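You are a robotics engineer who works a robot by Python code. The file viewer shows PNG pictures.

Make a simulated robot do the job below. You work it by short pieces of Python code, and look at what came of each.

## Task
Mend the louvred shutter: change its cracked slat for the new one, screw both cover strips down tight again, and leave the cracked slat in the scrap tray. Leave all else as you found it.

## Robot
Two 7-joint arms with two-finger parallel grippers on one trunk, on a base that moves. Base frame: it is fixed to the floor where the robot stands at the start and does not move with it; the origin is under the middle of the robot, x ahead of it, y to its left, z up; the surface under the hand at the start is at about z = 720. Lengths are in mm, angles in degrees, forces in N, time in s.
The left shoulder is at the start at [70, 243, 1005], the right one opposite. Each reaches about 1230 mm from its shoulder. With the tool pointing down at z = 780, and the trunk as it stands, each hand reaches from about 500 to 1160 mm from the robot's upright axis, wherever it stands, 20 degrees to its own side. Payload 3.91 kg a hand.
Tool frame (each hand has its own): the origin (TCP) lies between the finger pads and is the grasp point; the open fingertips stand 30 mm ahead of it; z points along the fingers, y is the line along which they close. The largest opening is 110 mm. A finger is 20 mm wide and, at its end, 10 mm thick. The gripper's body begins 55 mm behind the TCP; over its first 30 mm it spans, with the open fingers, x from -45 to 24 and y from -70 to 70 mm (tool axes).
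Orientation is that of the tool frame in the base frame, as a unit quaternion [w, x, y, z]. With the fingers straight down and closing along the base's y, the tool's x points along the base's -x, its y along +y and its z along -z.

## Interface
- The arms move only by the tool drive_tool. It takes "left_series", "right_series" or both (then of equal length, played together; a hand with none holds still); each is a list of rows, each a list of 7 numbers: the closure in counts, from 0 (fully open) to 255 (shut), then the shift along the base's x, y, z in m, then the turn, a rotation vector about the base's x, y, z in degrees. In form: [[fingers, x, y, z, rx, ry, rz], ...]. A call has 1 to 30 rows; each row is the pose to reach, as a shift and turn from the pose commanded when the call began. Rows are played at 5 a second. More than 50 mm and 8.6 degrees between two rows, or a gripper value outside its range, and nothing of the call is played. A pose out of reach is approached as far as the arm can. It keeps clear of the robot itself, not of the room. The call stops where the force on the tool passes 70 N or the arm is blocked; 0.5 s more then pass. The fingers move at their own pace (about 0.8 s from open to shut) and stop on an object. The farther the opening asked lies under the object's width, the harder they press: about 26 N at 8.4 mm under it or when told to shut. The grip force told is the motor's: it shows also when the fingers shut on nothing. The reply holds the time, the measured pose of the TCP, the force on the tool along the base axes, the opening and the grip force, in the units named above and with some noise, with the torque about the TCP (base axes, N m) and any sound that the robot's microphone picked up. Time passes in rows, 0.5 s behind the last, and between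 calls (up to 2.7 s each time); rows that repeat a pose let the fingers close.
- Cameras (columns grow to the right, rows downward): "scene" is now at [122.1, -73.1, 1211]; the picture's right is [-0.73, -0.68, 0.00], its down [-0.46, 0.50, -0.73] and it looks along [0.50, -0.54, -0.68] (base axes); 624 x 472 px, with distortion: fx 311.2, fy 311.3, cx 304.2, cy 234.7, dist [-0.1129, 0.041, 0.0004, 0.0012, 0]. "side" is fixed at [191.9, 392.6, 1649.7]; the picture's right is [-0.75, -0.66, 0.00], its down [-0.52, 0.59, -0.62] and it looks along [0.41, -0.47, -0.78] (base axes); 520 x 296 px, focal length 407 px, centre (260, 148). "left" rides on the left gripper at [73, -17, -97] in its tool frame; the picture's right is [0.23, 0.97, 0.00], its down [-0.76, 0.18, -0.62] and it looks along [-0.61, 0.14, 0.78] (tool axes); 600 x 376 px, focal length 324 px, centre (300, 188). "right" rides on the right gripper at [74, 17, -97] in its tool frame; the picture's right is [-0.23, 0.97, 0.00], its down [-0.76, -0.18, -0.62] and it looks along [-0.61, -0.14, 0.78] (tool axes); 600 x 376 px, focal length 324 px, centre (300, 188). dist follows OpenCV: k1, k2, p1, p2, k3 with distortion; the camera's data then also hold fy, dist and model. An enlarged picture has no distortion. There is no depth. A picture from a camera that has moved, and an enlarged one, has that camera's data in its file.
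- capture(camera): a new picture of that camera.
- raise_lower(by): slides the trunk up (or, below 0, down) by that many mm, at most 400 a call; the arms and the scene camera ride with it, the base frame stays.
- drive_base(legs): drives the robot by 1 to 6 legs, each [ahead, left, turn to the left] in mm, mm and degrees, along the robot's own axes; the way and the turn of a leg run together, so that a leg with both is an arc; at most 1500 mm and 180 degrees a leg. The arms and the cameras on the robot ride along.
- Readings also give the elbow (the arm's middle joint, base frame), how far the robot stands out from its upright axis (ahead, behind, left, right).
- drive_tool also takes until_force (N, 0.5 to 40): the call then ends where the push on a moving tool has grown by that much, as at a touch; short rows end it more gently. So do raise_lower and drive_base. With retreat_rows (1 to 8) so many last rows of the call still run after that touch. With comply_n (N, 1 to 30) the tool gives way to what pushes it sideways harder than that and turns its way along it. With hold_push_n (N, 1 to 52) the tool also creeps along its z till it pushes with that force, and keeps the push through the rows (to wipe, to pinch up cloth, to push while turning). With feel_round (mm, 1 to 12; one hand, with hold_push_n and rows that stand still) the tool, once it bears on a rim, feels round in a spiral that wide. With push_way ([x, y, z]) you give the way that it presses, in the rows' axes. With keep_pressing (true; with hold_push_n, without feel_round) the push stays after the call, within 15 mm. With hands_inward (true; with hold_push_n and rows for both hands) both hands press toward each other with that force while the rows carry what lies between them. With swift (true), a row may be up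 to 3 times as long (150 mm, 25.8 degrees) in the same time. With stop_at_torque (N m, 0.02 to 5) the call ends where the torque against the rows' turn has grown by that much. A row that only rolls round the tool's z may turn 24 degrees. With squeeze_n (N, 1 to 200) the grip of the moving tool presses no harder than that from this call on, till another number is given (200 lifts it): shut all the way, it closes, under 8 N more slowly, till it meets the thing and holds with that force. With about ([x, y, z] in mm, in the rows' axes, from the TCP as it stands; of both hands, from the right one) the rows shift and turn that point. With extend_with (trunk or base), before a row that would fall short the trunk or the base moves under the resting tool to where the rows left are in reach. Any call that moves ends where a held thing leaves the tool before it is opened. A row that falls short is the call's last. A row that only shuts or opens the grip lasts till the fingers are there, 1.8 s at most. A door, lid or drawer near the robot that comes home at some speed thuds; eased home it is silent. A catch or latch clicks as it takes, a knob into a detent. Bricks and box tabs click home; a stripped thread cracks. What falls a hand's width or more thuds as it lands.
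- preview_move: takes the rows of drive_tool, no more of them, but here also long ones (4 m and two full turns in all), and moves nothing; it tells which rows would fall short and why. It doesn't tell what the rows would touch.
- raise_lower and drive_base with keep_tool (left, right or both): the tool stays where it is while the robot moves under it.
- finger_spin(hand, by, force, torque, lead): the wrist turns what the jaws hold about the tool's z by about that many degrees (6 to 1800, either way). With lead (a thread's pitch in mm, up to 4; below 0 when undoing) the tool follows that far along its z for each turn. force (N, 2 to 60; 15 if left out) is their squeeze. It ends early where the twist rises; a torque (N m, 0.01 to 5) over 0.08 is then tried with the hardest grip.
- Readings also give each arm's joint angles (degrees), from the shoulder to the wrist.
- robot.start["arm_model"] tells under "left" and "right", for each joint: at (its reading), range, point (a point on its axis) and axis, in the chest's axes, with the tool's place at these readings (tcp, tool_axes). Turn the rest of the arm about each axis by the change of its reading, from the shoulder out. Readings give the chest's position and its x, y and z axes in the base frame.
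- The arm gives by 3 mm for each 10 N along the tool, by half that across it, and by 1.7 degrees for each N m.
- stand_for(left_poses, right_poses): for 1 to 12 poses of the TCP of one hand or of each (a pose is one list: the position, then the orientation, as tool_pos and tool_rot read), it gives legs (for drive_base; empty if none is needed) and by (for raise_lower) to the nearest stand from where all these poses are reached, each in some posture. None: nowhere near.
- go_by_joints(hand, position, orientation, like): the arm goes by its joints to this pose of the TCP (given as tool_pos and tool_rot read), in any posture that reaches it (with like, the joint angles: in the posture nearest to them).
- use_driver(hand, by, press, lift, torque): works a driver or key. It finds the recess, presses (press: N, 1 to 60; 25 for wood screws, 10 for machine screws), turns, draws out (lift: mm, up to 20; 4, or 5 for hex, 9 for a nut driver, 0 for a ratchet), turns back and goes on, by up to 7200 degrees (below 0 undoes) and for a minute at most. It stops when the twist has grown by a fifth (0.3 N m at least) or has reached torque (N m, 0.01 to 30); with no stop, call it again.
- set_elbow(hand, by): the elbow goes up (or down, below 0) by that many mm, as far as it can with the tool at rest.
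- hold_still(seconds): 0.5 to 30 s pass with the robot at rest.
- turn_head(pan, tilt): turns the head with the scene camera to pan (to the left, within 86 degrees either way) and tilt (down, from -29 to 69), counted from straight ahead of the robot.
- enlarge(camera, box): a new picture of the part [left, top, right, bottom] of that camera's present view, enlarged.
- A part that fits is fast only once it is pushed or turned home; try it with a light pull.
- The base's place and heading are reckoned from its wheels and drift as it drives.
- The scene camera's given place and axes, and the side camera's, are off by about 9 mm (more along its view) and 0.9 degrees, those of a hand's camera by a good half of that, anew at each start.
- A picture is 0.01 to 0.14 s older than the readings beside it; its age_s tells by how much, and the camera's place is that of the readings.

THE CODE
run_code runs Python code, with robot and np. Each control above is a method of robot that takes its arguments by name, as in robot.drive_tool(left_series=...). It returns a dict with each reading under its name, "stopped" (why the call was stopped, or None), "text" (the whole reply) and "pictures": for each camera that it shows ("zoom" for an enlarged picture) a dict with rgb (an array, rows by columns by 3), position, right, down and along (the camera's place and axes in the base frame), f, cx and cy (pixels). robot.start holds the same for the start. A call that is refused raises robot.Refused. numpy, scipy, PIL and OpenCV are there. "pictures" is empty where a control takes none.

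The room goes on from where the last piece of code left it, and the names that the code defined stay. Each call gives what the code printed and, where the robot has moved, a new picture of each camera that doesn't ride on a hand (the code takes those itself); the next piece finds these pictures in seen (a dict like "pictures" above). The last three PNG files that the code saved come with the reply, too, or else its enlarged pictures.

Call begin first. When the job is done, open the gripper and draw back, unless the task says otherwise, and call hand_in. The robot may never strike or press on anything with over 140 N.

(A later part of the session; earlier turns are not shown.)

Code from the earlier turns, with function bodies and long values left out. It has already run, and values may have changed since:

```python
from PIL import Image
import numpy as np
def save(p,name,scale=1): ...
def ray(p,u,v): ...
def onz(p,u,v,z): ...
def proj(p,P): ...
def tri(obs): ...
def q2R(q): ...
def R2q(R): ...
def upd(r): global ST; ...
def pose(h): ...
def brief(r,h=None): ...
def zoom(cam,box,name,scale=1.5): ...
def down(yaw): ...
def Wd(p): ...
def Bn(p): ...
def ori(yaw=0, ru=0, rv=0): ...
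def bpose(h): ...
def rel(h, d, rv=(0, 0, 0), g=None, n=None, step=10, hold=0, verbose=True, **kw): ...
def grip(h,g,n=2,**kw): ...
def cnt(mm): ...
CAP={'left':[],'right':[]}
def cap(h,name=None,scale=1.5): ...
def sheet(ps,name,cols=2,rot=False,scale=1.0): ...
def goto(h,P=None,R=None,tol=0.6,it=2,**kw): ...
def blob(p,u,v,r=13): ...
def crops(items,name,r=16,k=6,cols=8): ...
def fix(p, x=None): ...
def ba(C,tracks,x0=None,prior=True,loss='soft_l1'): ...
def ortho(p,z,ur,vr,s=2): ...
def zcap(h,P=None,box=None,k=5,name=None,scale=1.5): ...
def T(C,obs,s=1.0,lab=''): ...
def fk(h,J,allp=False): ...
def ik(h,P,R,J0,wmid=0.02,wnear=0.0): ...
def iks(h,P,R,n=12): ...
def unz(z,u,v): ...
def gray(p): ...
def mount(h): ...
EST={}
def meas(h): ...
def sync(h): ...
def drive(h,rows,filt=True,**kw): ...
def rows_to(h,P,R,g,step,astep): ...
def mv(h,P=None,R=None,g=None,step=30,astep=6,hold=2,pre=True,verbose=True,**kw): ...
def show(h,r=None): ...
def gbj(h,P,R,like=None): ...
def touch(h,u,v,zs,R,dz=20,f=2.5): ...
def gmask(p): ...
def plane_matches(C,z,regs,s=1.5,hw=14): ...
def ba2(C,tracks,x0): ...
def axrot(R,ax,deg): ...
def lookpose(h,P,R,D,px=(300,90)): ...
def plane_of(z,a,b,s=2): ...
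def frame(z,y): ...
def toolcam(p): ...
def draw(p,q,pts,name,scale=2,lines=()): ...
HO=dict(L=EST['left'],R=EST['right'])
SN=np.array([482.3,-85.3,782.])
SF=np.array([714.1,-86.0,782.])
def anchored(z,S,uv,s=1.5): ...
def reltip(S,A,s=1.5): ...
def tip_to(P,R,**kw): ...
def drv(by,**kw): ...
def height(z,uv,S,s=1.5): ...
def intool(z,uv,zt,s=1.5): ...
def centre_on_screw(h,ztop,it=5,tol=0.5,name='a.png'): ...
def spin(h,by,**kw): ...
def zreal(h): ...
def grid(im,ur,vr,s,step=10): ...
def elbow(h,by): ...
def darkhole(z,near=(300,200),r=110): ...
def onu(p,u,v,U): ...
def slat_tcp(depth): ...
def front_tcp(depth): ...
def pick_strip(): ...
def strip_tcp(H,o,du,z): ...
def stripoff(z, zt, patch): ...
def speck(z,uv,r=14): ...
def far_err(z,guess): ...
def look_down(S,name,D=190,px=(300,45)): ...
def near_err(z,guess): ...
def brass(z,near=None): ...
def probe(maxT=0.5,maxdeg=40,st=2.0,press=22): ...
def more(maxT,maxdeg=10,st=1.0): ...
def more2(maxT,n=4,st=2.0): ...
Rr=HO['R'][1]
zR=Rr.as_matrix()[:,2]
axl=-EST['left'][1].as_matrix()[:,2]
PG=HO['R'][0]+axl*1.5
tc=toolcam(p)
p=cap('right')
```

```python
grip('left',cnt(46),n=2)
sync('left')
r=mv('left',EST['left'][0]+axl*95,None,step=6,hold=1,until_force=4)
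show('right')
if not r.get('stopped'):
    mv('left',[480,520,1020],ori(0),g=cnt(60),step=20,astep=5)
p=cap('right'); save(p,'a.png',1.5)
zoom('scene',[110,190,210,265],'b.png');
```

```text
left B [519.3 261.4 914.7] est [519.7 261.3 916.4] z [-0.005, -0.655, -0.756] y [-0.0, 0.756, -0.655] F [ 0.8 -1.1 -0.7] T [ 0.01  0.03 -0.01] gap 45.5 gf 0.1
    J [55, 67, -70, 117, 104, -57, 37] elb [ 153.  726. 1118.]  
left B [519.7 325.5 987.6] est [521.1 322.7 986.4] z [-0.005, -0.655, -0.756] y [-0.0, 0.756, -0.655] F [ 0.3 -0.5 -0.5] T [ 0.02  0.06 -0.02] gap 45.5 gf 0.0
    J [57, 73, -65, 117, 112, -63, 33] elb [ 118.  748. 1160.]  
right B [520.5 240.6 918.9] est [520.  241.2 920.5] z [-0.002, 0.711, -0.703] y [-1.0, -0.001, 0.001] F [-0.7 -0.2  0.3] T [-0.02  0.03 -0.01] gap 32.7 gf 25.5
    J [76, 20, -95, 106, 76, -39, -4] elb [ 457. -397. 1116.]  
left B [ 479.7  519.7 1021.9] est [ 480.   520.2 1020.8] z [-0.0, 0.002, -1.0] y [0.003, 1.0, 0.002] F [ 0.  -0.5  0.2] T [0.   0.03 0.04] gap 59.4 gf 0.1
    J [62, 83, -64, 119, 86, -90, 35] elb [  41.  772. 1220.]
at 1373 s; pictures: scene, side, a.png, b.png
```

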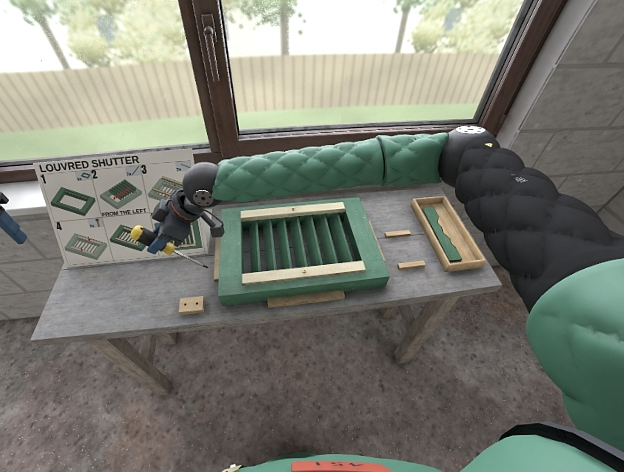

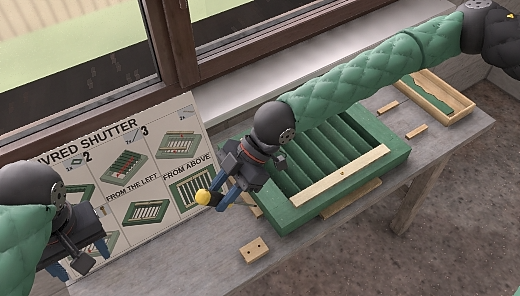

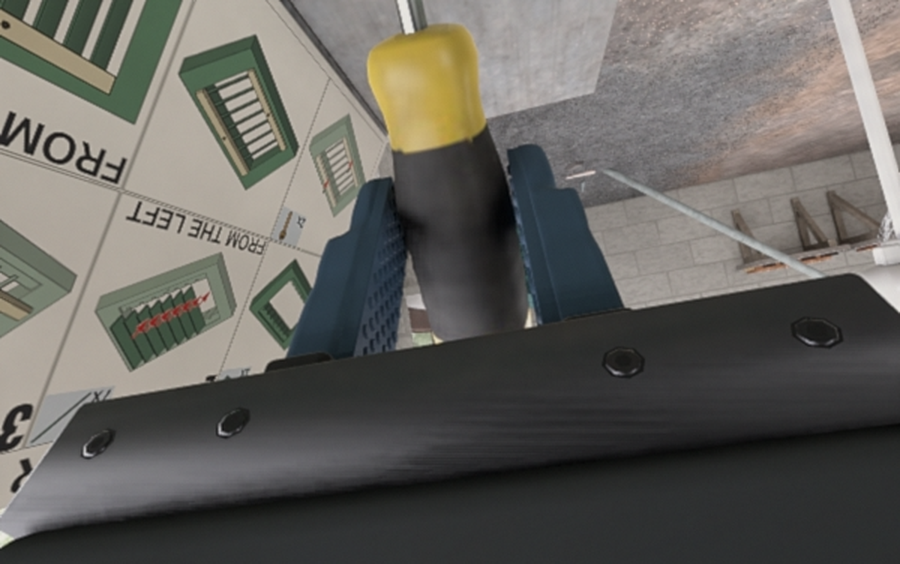

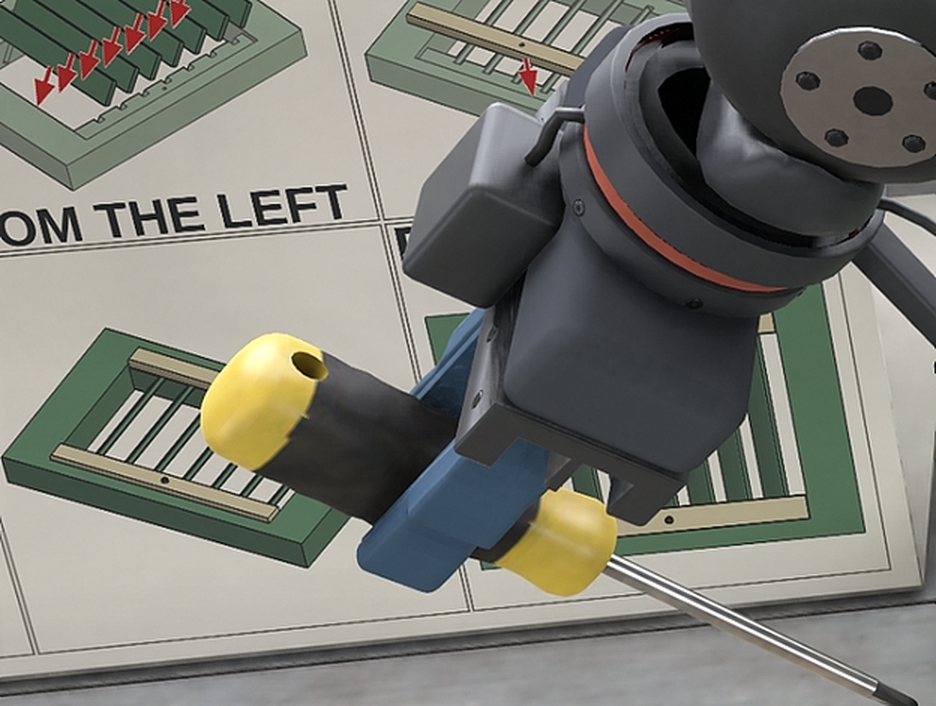

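```python
mv('left',[420,580,1040],ori(0),step=25,hold=0)
RD=ori(95,-1,0)
mv('right',[525,300,880],ori(93,15,0),step=8,astep=3,hold=0)
mv('right',[539.3,342.4,785],RD,step=8,astep=3,hold=3)
p=cap('right'); save(p,'a.png',1.5)
zoom('scene',[60,200,230,329],'b.png');
```

```text
left B [ 420.5  581.6 1037.6] est [ 420.  580. 1040.] z [0.002, 0.0, -1.0] y [0.005, 1.0, 0.0] F [ 0.2 -0.   0.1] T [-0.01 -0.02  0.  ] gap 59.4 gf 0.1
    J [61, 93, -64, 122, 89, -86, 29] elb [ -43.  782. 1261.]  
right B [525.  297.7 880.1] est [525. 300. 880.] z [0.006, 0.263, -0.965] y [-0.999, -0.046, -0.018] F [-0.1 -0.2  0.1] T [-0.03  0.03  0.  ] gap 32.7 gf 25.7
    J [84, 4, -103, 94, 82, -62, -1] elb [ 489. -245. 1184.]  
right B [537.3 343.1 785.8] est [538.7 342.6 784.9] z [0.004, -0.012, -1.0] y [-0.996, -0.085, -0.003] F [-0.8 -0.   0.6] T [ 0.03 -0.04 -0.04] gap 32.7 gf 25.3
    J [81, -8, -109, 77, 84, -71, -7] elb [ 474. -130. 1151.]
at 1382 s; pictures: scene, side, a.png, b.png
```

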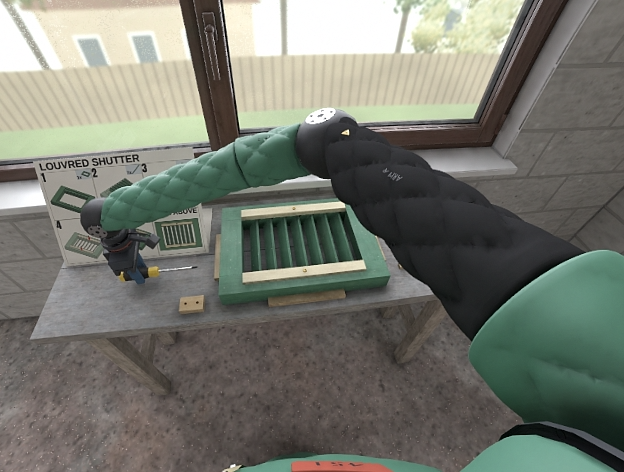

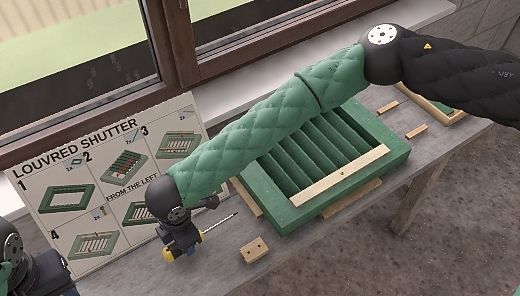

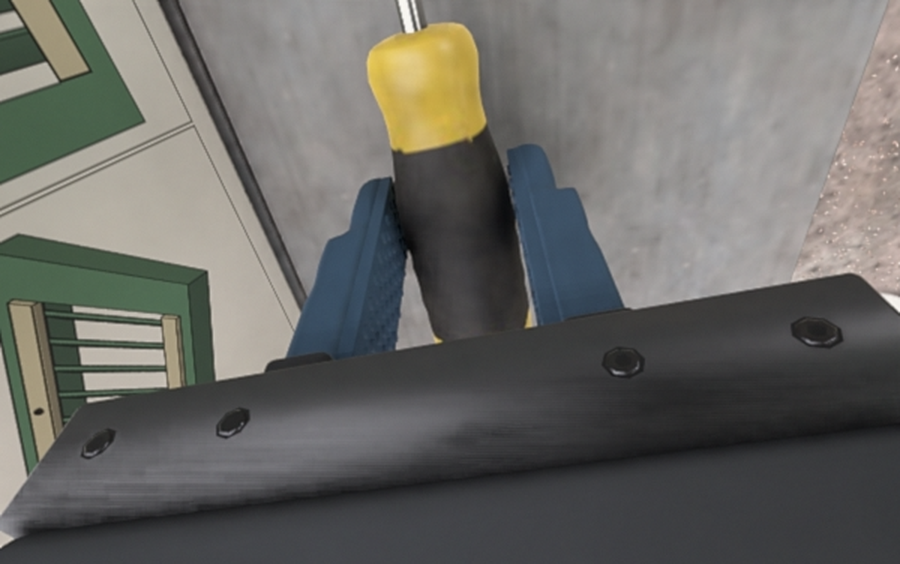

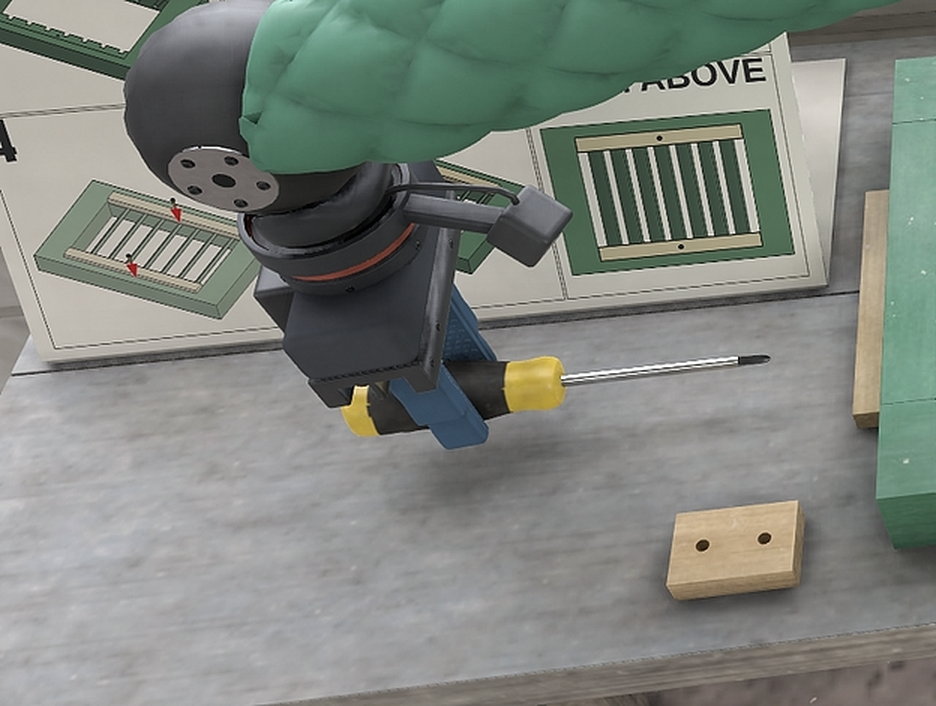

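```python
mv('right',[540.5,342.4,763],RD,step=6,hold=2)
r=rel('right',[0,0,-14],n=10,hold=1,until_force=2.5,filt=False)
print(r.get('stopped'))
p=cap('right'); save(p,'a.png',1.5)
zoom('scene',[90,230,210,321],'b.png');
```

```text
right B [541.  341.6 762.7] est [540.8 342.1 763. ] z [0.004, -0.012, -1.0] y [-0.996, -0.085, -0.003] F [-0.3  0.4  1.1] T [ 0.01 -0.02  0.02] gap 32.7 gf 26.1
    J [79, -8, -110, 75, 83, -70, -8] elb [ 467. -125. 1138.]  
right B [539.4 342.3 752.5] est [541.6 341.4 752.8] z [0.004, -0.012, -1.0] y [-0.996, -0.085, -0.003] F [0.  0.2 0.4] T [ 0.01  0.02 -0.02] gap 32.7 gf 26.2
    J [78, -8, -110, 74, 83, -70, -8] elb [ 467. -124. 1133.] STOP stopped in row 9 (right hand): the force on the tool changed by as much as was asked; the commanded pose now l 
stopped in row 9 (right hand): the force on the tool changed by as much as was asked; the commanded pose now lies on the row's line, as far along as the tool got
at 1385 s; pictures: scene, side, a.png, b.png
```

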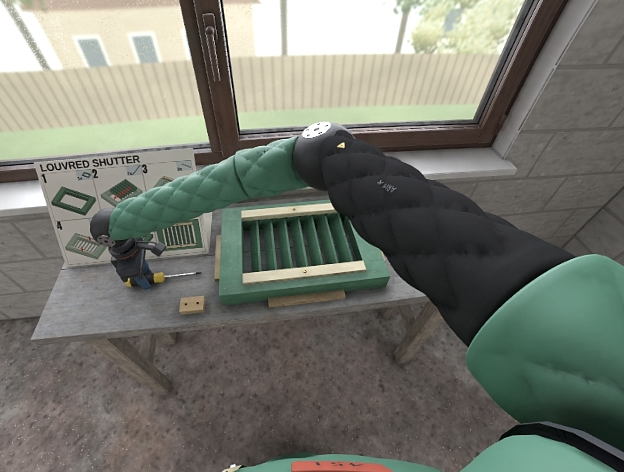

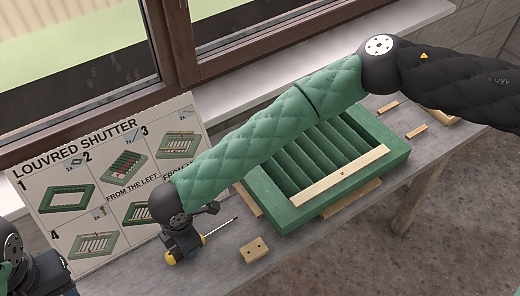

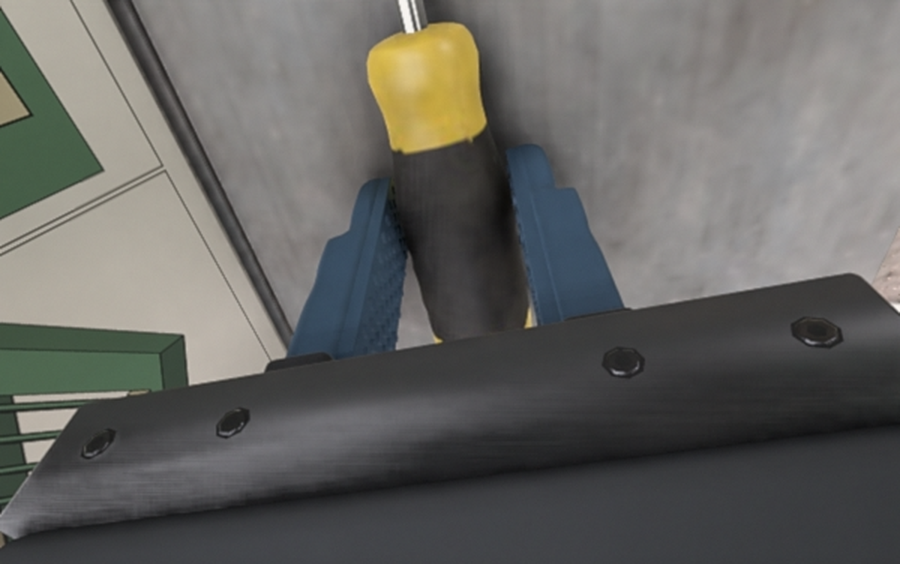

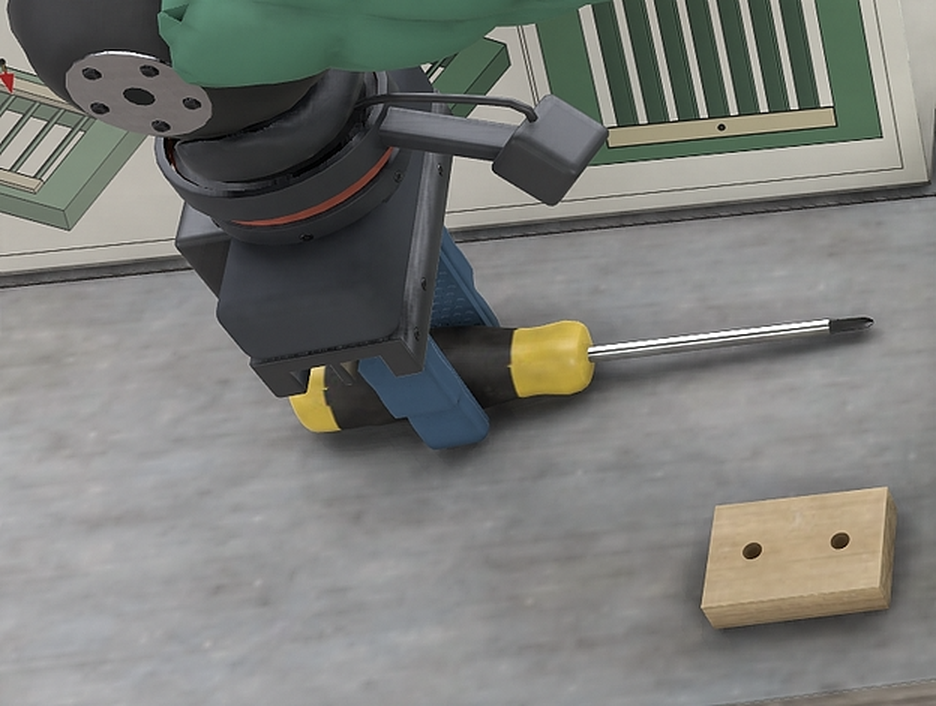

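```python
grip('right',cnt(31),n=3)
grip('right',cnt(36),n=4)
grip('right',cnt(46),n=4)
p=cap('right'); save(p,'a.png',1.5)
r=rel('right',[0,0,50],n=8,hold=2,until_force=4)
p=cap('right'); save(p,'c.png',1.5)
zoom('scene',[90,230,210,321],'b.png');
```

```text
right B [540.9 341.  753.9] est [541.6 341.4 752.8] z [0.002, -0.014, -1.0] y [-0.996, -0.085, -0.001] F [-0.1  0.1  0.4] T [ 0.    0.   -0.02] gap 33.3 gf 6.3
    J [78, -8, -110, 74, 83, -70, -8] elb [ 471. -123. 1128.]  
right B [540.7 341.1 754.3] est [541.6 341.4 752.8] z [0.0, -0.017, -1.0] y [-0.996, -0.085, 0.001] F [ 0.2  0.7 -0.8] T [ 0.01 -0.01  0.01] gap 36.1 gf 0.0
    J [78, -8, -110, 74, 83, -70, -8] elb [ 471. -123. 1128.]  
right B [540.5 341.2 753.5] est [541.6 341.4 752.8] z [0.0, -0.017, -1.0] y [-0.996, -0.085, 0.001] F [ 0.5  0.4 -0.3] T [ 0.02 -0.03  0.  ] gap 46.0 gf 0.1
    J [78, -8, -110, 74, 83, -70, -8] elb [ 471. -123. 1128.]  
right B [540.1 342.4 803.3] est [541.  341.8 802.5] z [0.0, -0.017, -1.0] y [-0.996, -0.085, 0.001] F [-0.7  1.1 -0.1] T [0.   0.02 0.  ] gap 46.0 gf 0.0
    J [82, -8, -108, 77, 85, -72, -7] elb [ 474. -131. 1160.]
at 1391 s; pictures: scene, side, a.png, c.png, b.png
```

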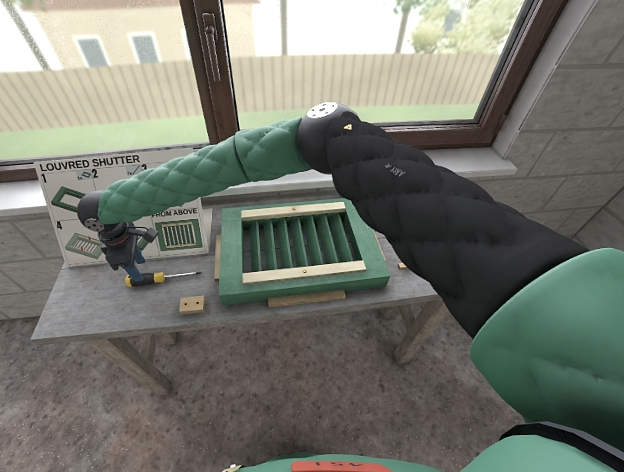

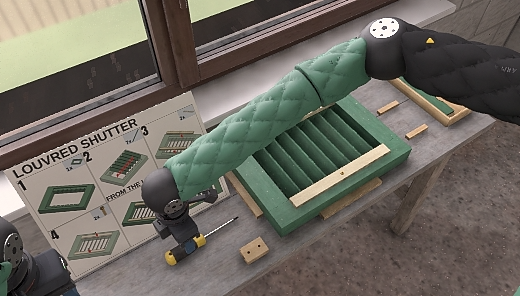

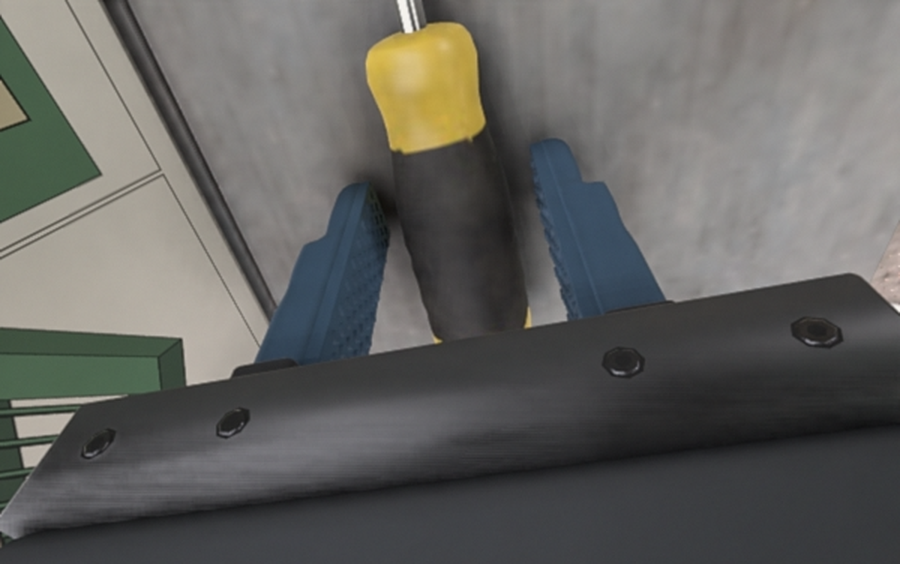

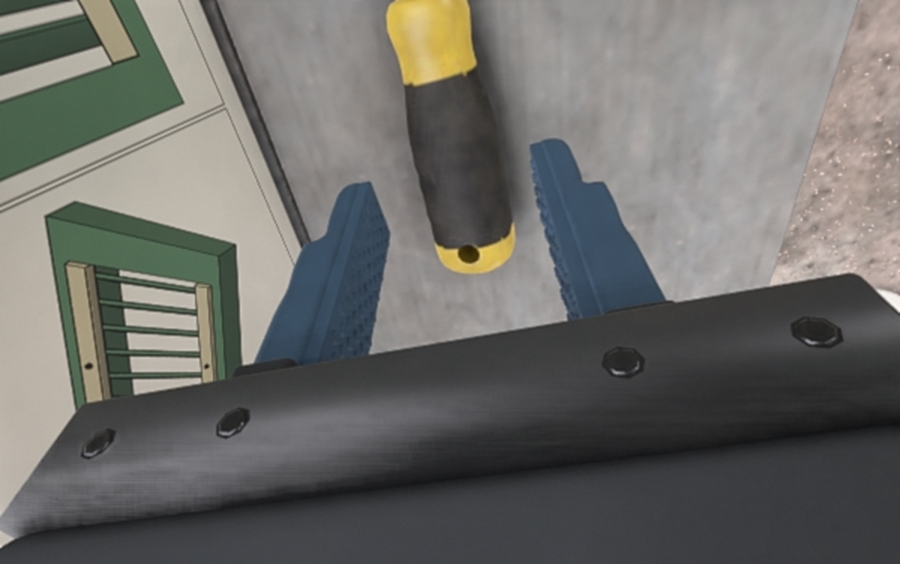

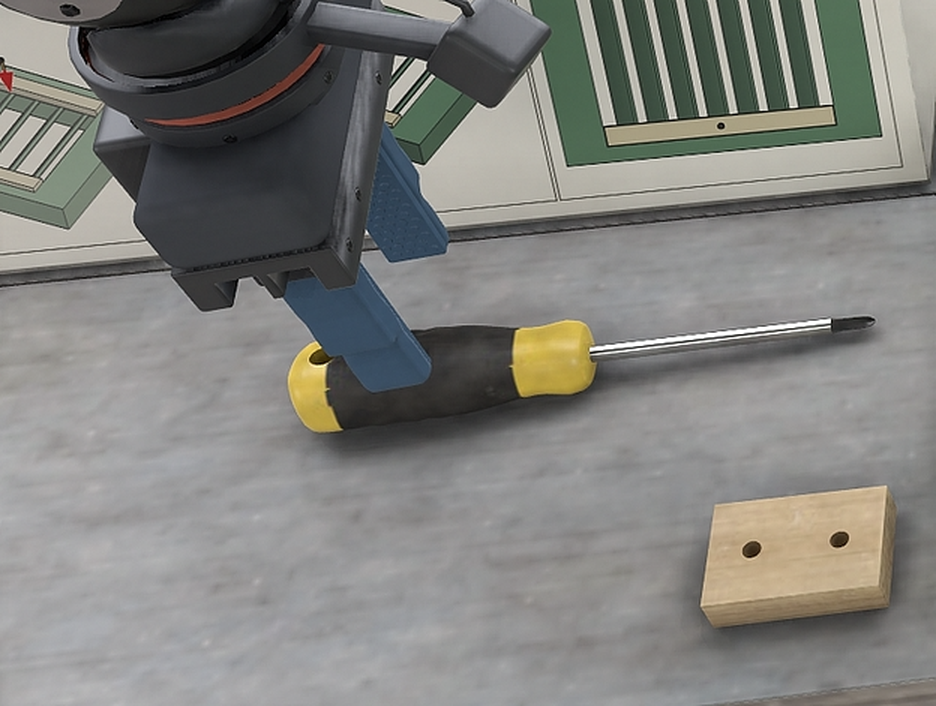

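```python
mv('right',[530,330,930],ori(90),step=20,hold=0)
mv('right',[560,-60,980],ori(90),g=0,step=25,hold=0)
mv('right',[598,-190,990],ori(90,35,0),step=25,hold=3)
p1=cap('right'); CAP['right'].pop()
z1=zcap('right',SN,k=5); z2=zcap('right',SF,k=5)
sheet([p1],'a.png',1,rot=True,scale=1.6); sheet([z1,z2],'b.png',2,rot=True)
zoom('scene',[205,180,400,325],'c.png');
```

```text
right B [529.6 329.6 931.3] est [530. 330. 930.] z [-0.003, -0.0, -1.0] y [-1.0, -0.002, 0.003] F [-0.2 -0.1 -0.3] T [-0.01  0.02  0.02] gap 46.0 gf 0.2
    J [88, -4, -102, 86, 89, -78, 0] elb [ 487. -169. 1232.]  
right B [558.3 -60.2 979.5] est [560. -60. 980.] z [-0.002, -0.003, -1.0] y [-1.0, -0.002, 0.002] F [1.1 0.3 0.6] T [-0.01  0.03  0.01] gap 109.7 gf 0.0
    J [95, 36, -105, 114, 89, -78, -12] elb [ 408. -532. 1284.]  
right B [ 596.6 -191.7  991.1] est [ 597.9 -190.5  990.3] z [-0.001, 0.573, -0.82] y [-1.0, -0.003, -0.0] F [-0.6 -1.1 -0.2] T [-0.03 -0.03  0.  ] gap 109.7 gf 0.0
    J [83, 58, -92, 111, 107, -56, -45] elb [ 269. -684. 1211.]
at 1400 s; pictures: scene, side, a.png, b.png, c.png
```

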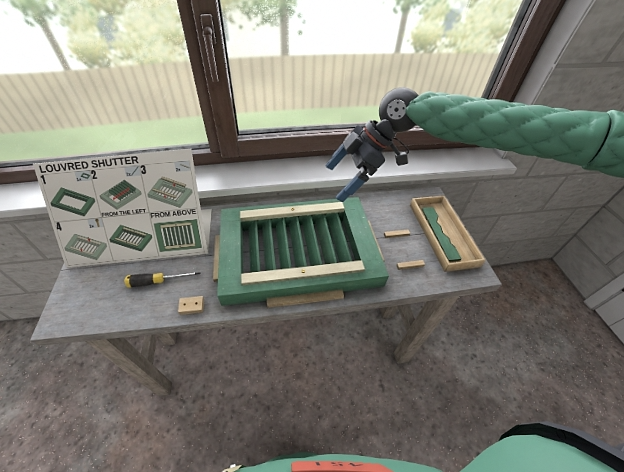

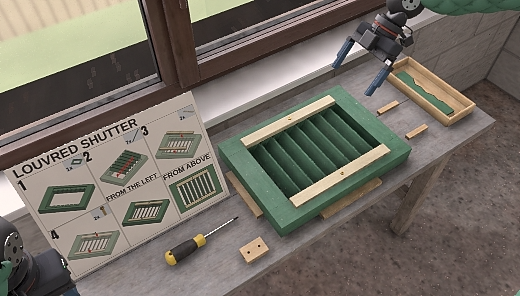

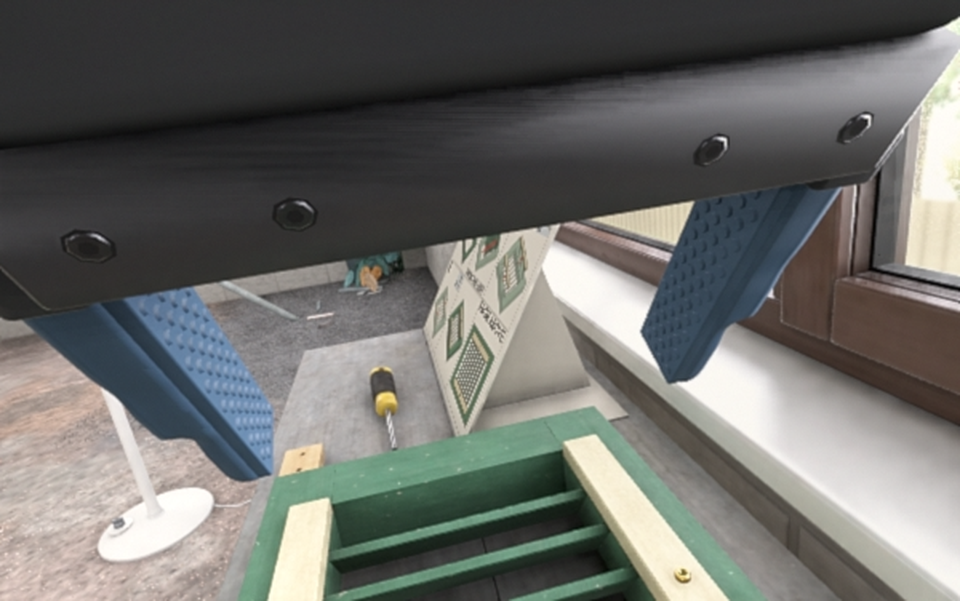

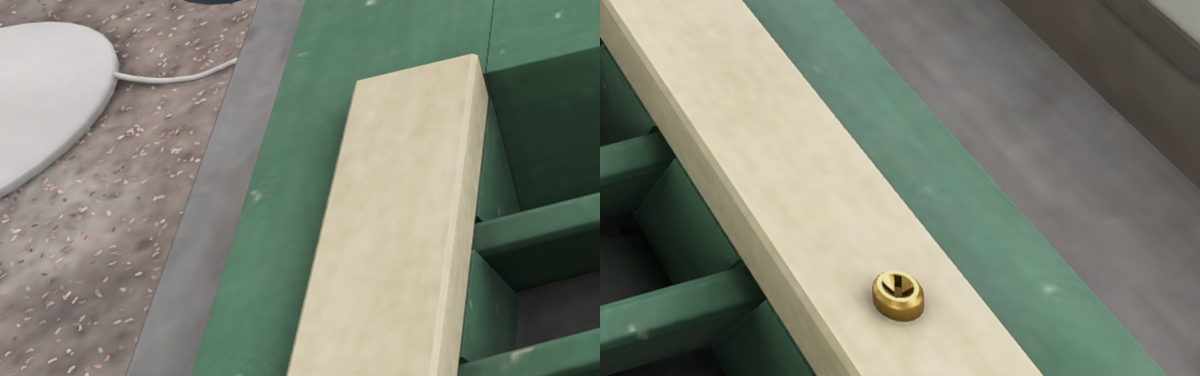

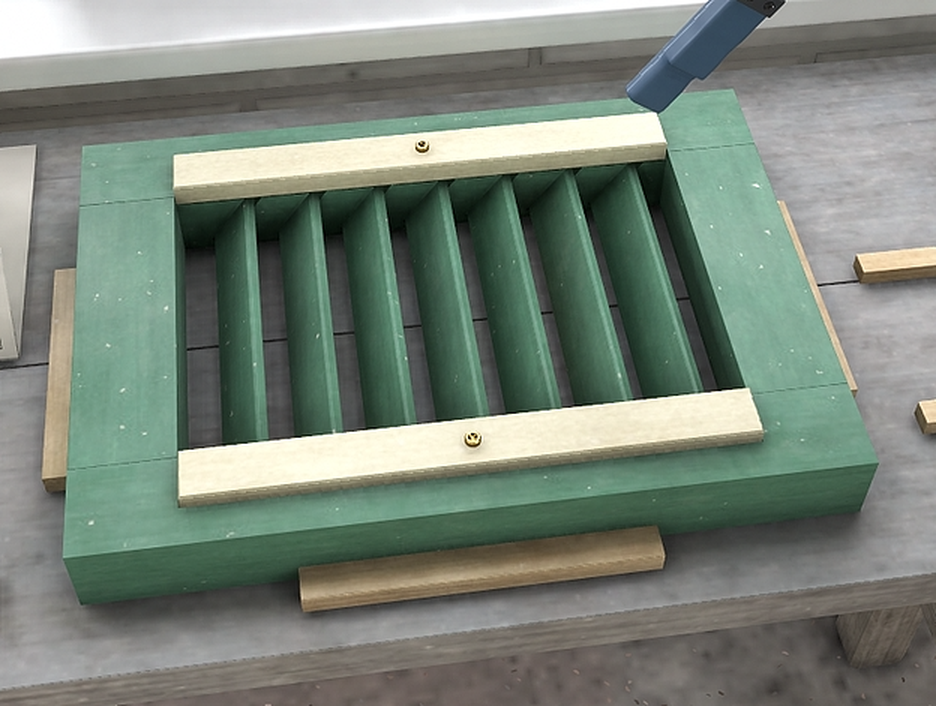

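```python
mv('right',[400,-450,1050],ori(40),g=0,step=25,hold=1)
mv('left',[330,600,1060],ori(0),g=0,step=25,hold=2)
r=upd(robot.hold_still(seconds=2))
now=robot.capture(camera='side')['pictures']['side']
sheet([robot.start['pictures']['side'],now],'a.png',1,scale=2)
zoom('scene',[390,170,530,276],'b.png');
show('left'); show('right')
```

```text
right B [ 398.8 -447.6 1050.2] est [ 400. -450. 1050.] z [-0.003, 0.005, -1.0] y [-0.647, 0.763, 0.006] F [-0.2  0.5  0.2] T [-0.01 -0.03 -0.01] gap 109.7 gf 0.0
    J [90, 87, -91, 133, 89, -89, 6] elb [  17. -780. 1248.]  
left B [ 327.7  602.6 1059.3] est [ 329.5  600.8 1059.7] z [-0.0, 0.002, -1.0] y [0.003, 1.0, 0.002] F [-0.5  1.2 -0.2] T [ 0.05  0.02 -0.04] gap 109.5 gf 0.2
    J [61, 105, -66, 129, 93, -82, 24] elb [-141.  773. 1314.]  
left B [ 328.   602.4 1059.3] est [ 329.5  600.8 1059.7] z [-0.0, 0.002, -1.0] y [0.003, 1.0, 0.002] F [ 0.6  0.1 -1. ] T [-0.01  0.02 -0.01] gap 109.5 gf 0.1
    J [61, 105, -66, 128, 93, -82, 24] elb [-141.  773. 1314.]  
right B [ 398.5 -447.6 1050.4] est [ 400. -450. 1050.] z [-0.001, 0.006, -1.0] y [-0.647, 0.763, 0.005] F [-0.1  0.2  0.2] T [-0.01 -0.   -0.02] gap 109.7 gf 0.0
    J [90, 87, -91, 132, 89, -89, 6] elb [  20. -782. 1252.]
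at 1407 s; pictures: scene, side, a.png, b.png
```

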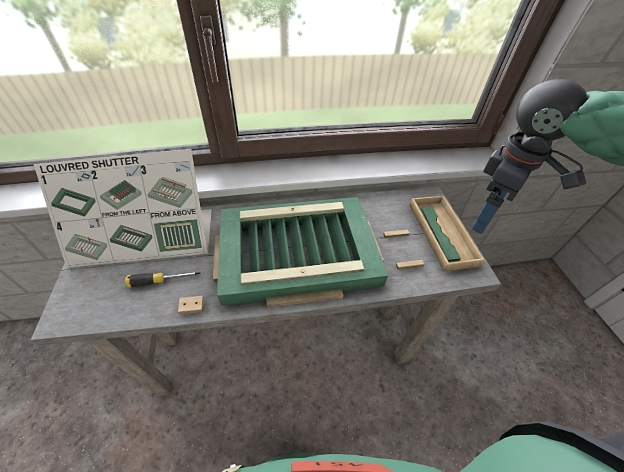

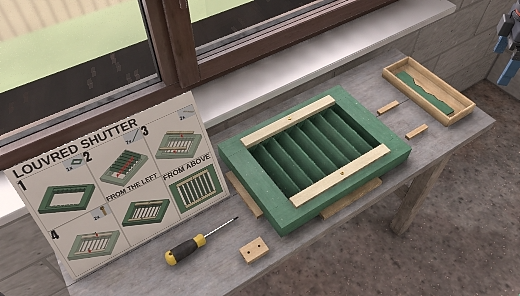

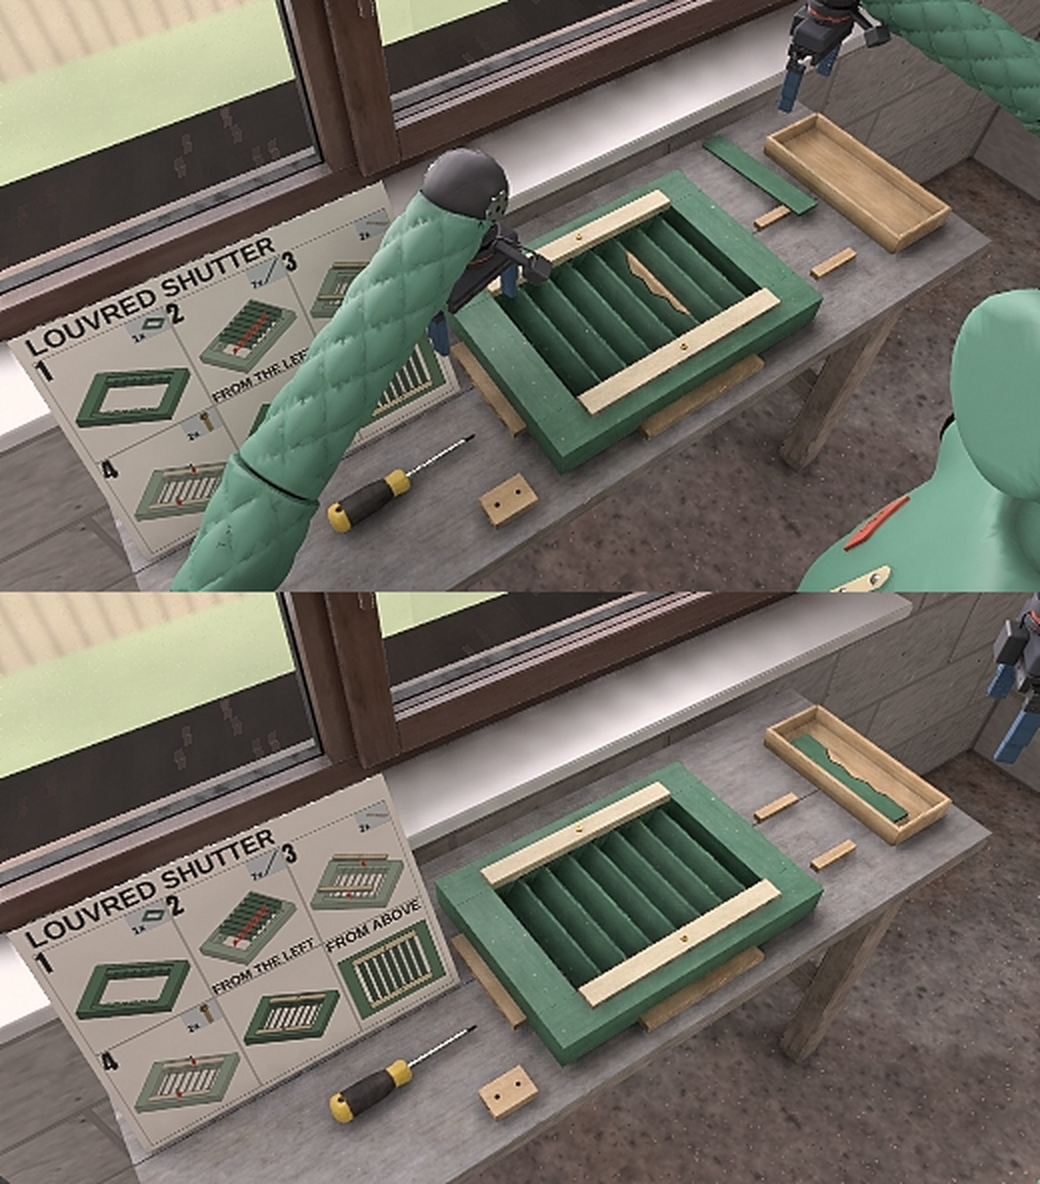

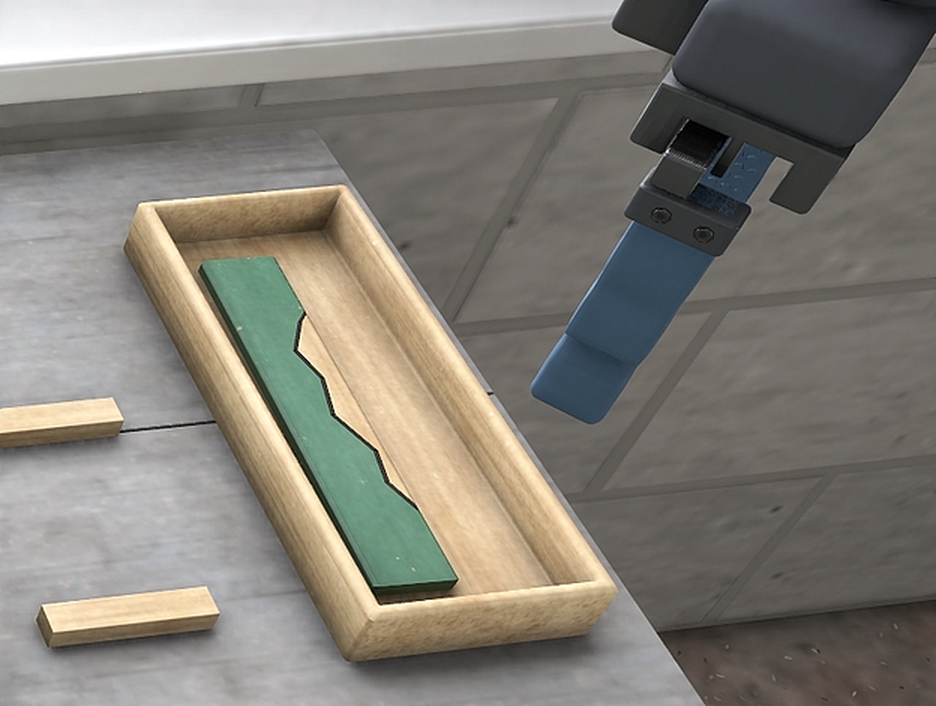

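```python
a=Image.fromarray(robot.start['pictures']['side']['rgb']).crop((330,45,500,150)).resize((850,525),Image.LANCZOS)
b=Image.fromarray(now['rgb']).crop((330,45,500,150)).resize((850,525),Image.LANCZOS)
S_=Image.new('RGB',(850,1050)); S_.paste(a,(0,0)); S_.paste(b,(0,525)); S_.save('a.png')
Image.fromarray(robot.start['pictures']['scene']['rgb']).resize((1248,944),Image.LANCZOS).save('b.png')
```

```text
at 1407 s; pictures: a.png, b.png
```

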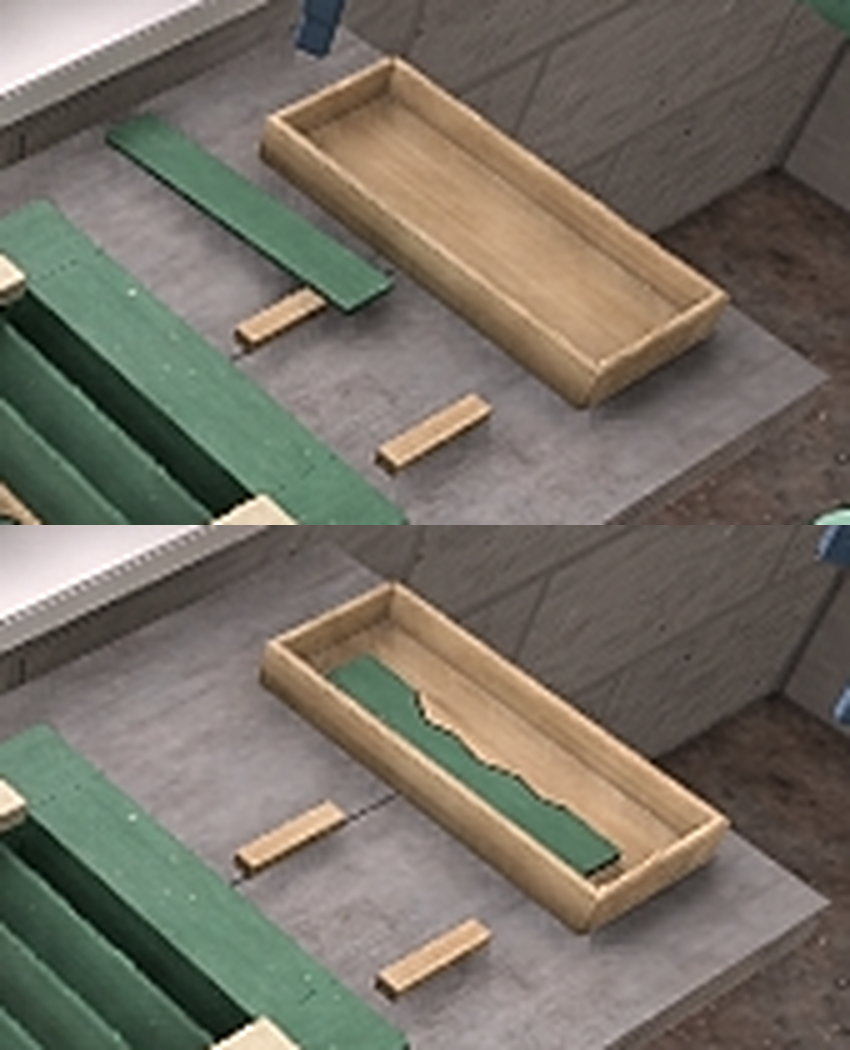

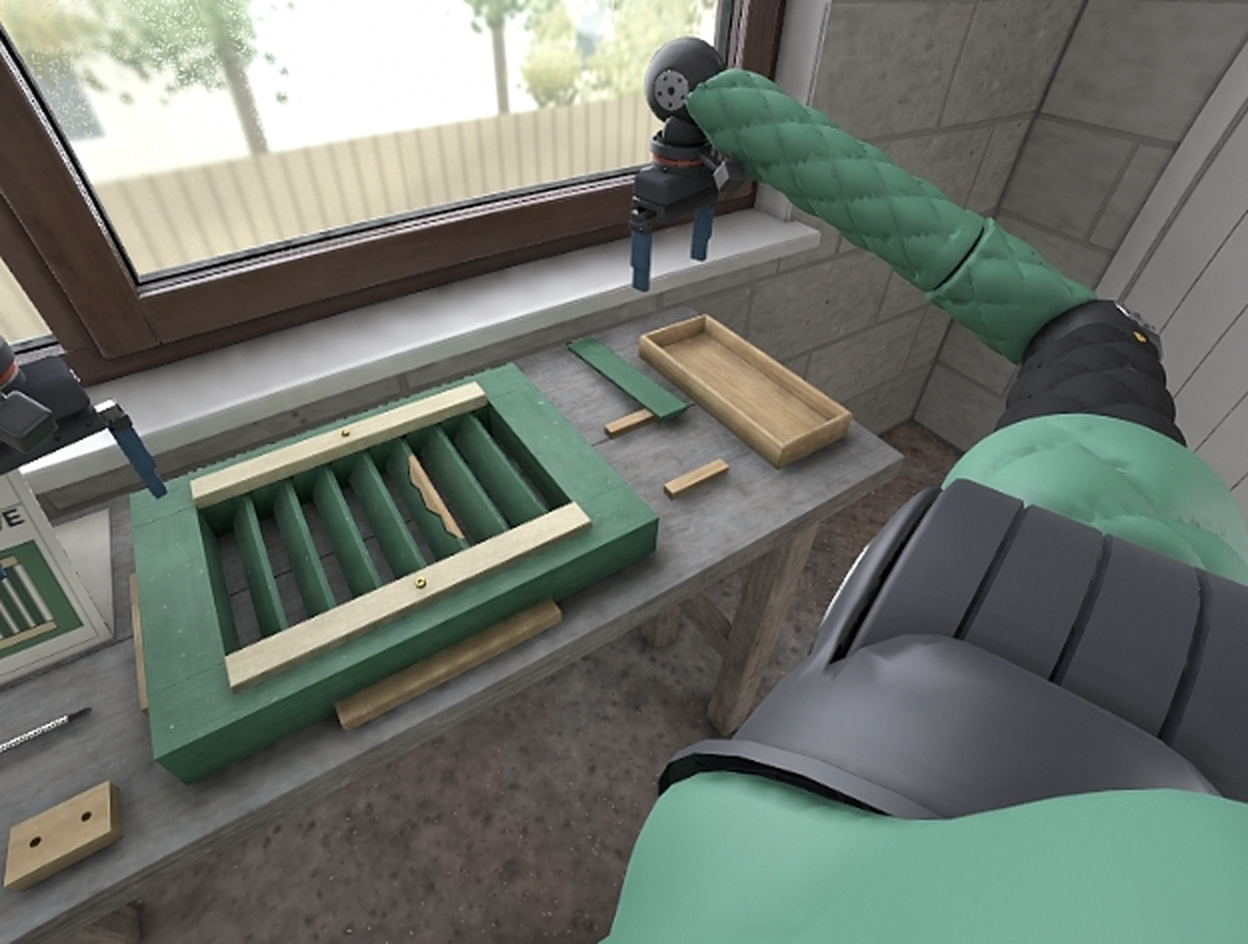

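Request:
hand_in()

```text
Handed in.
```

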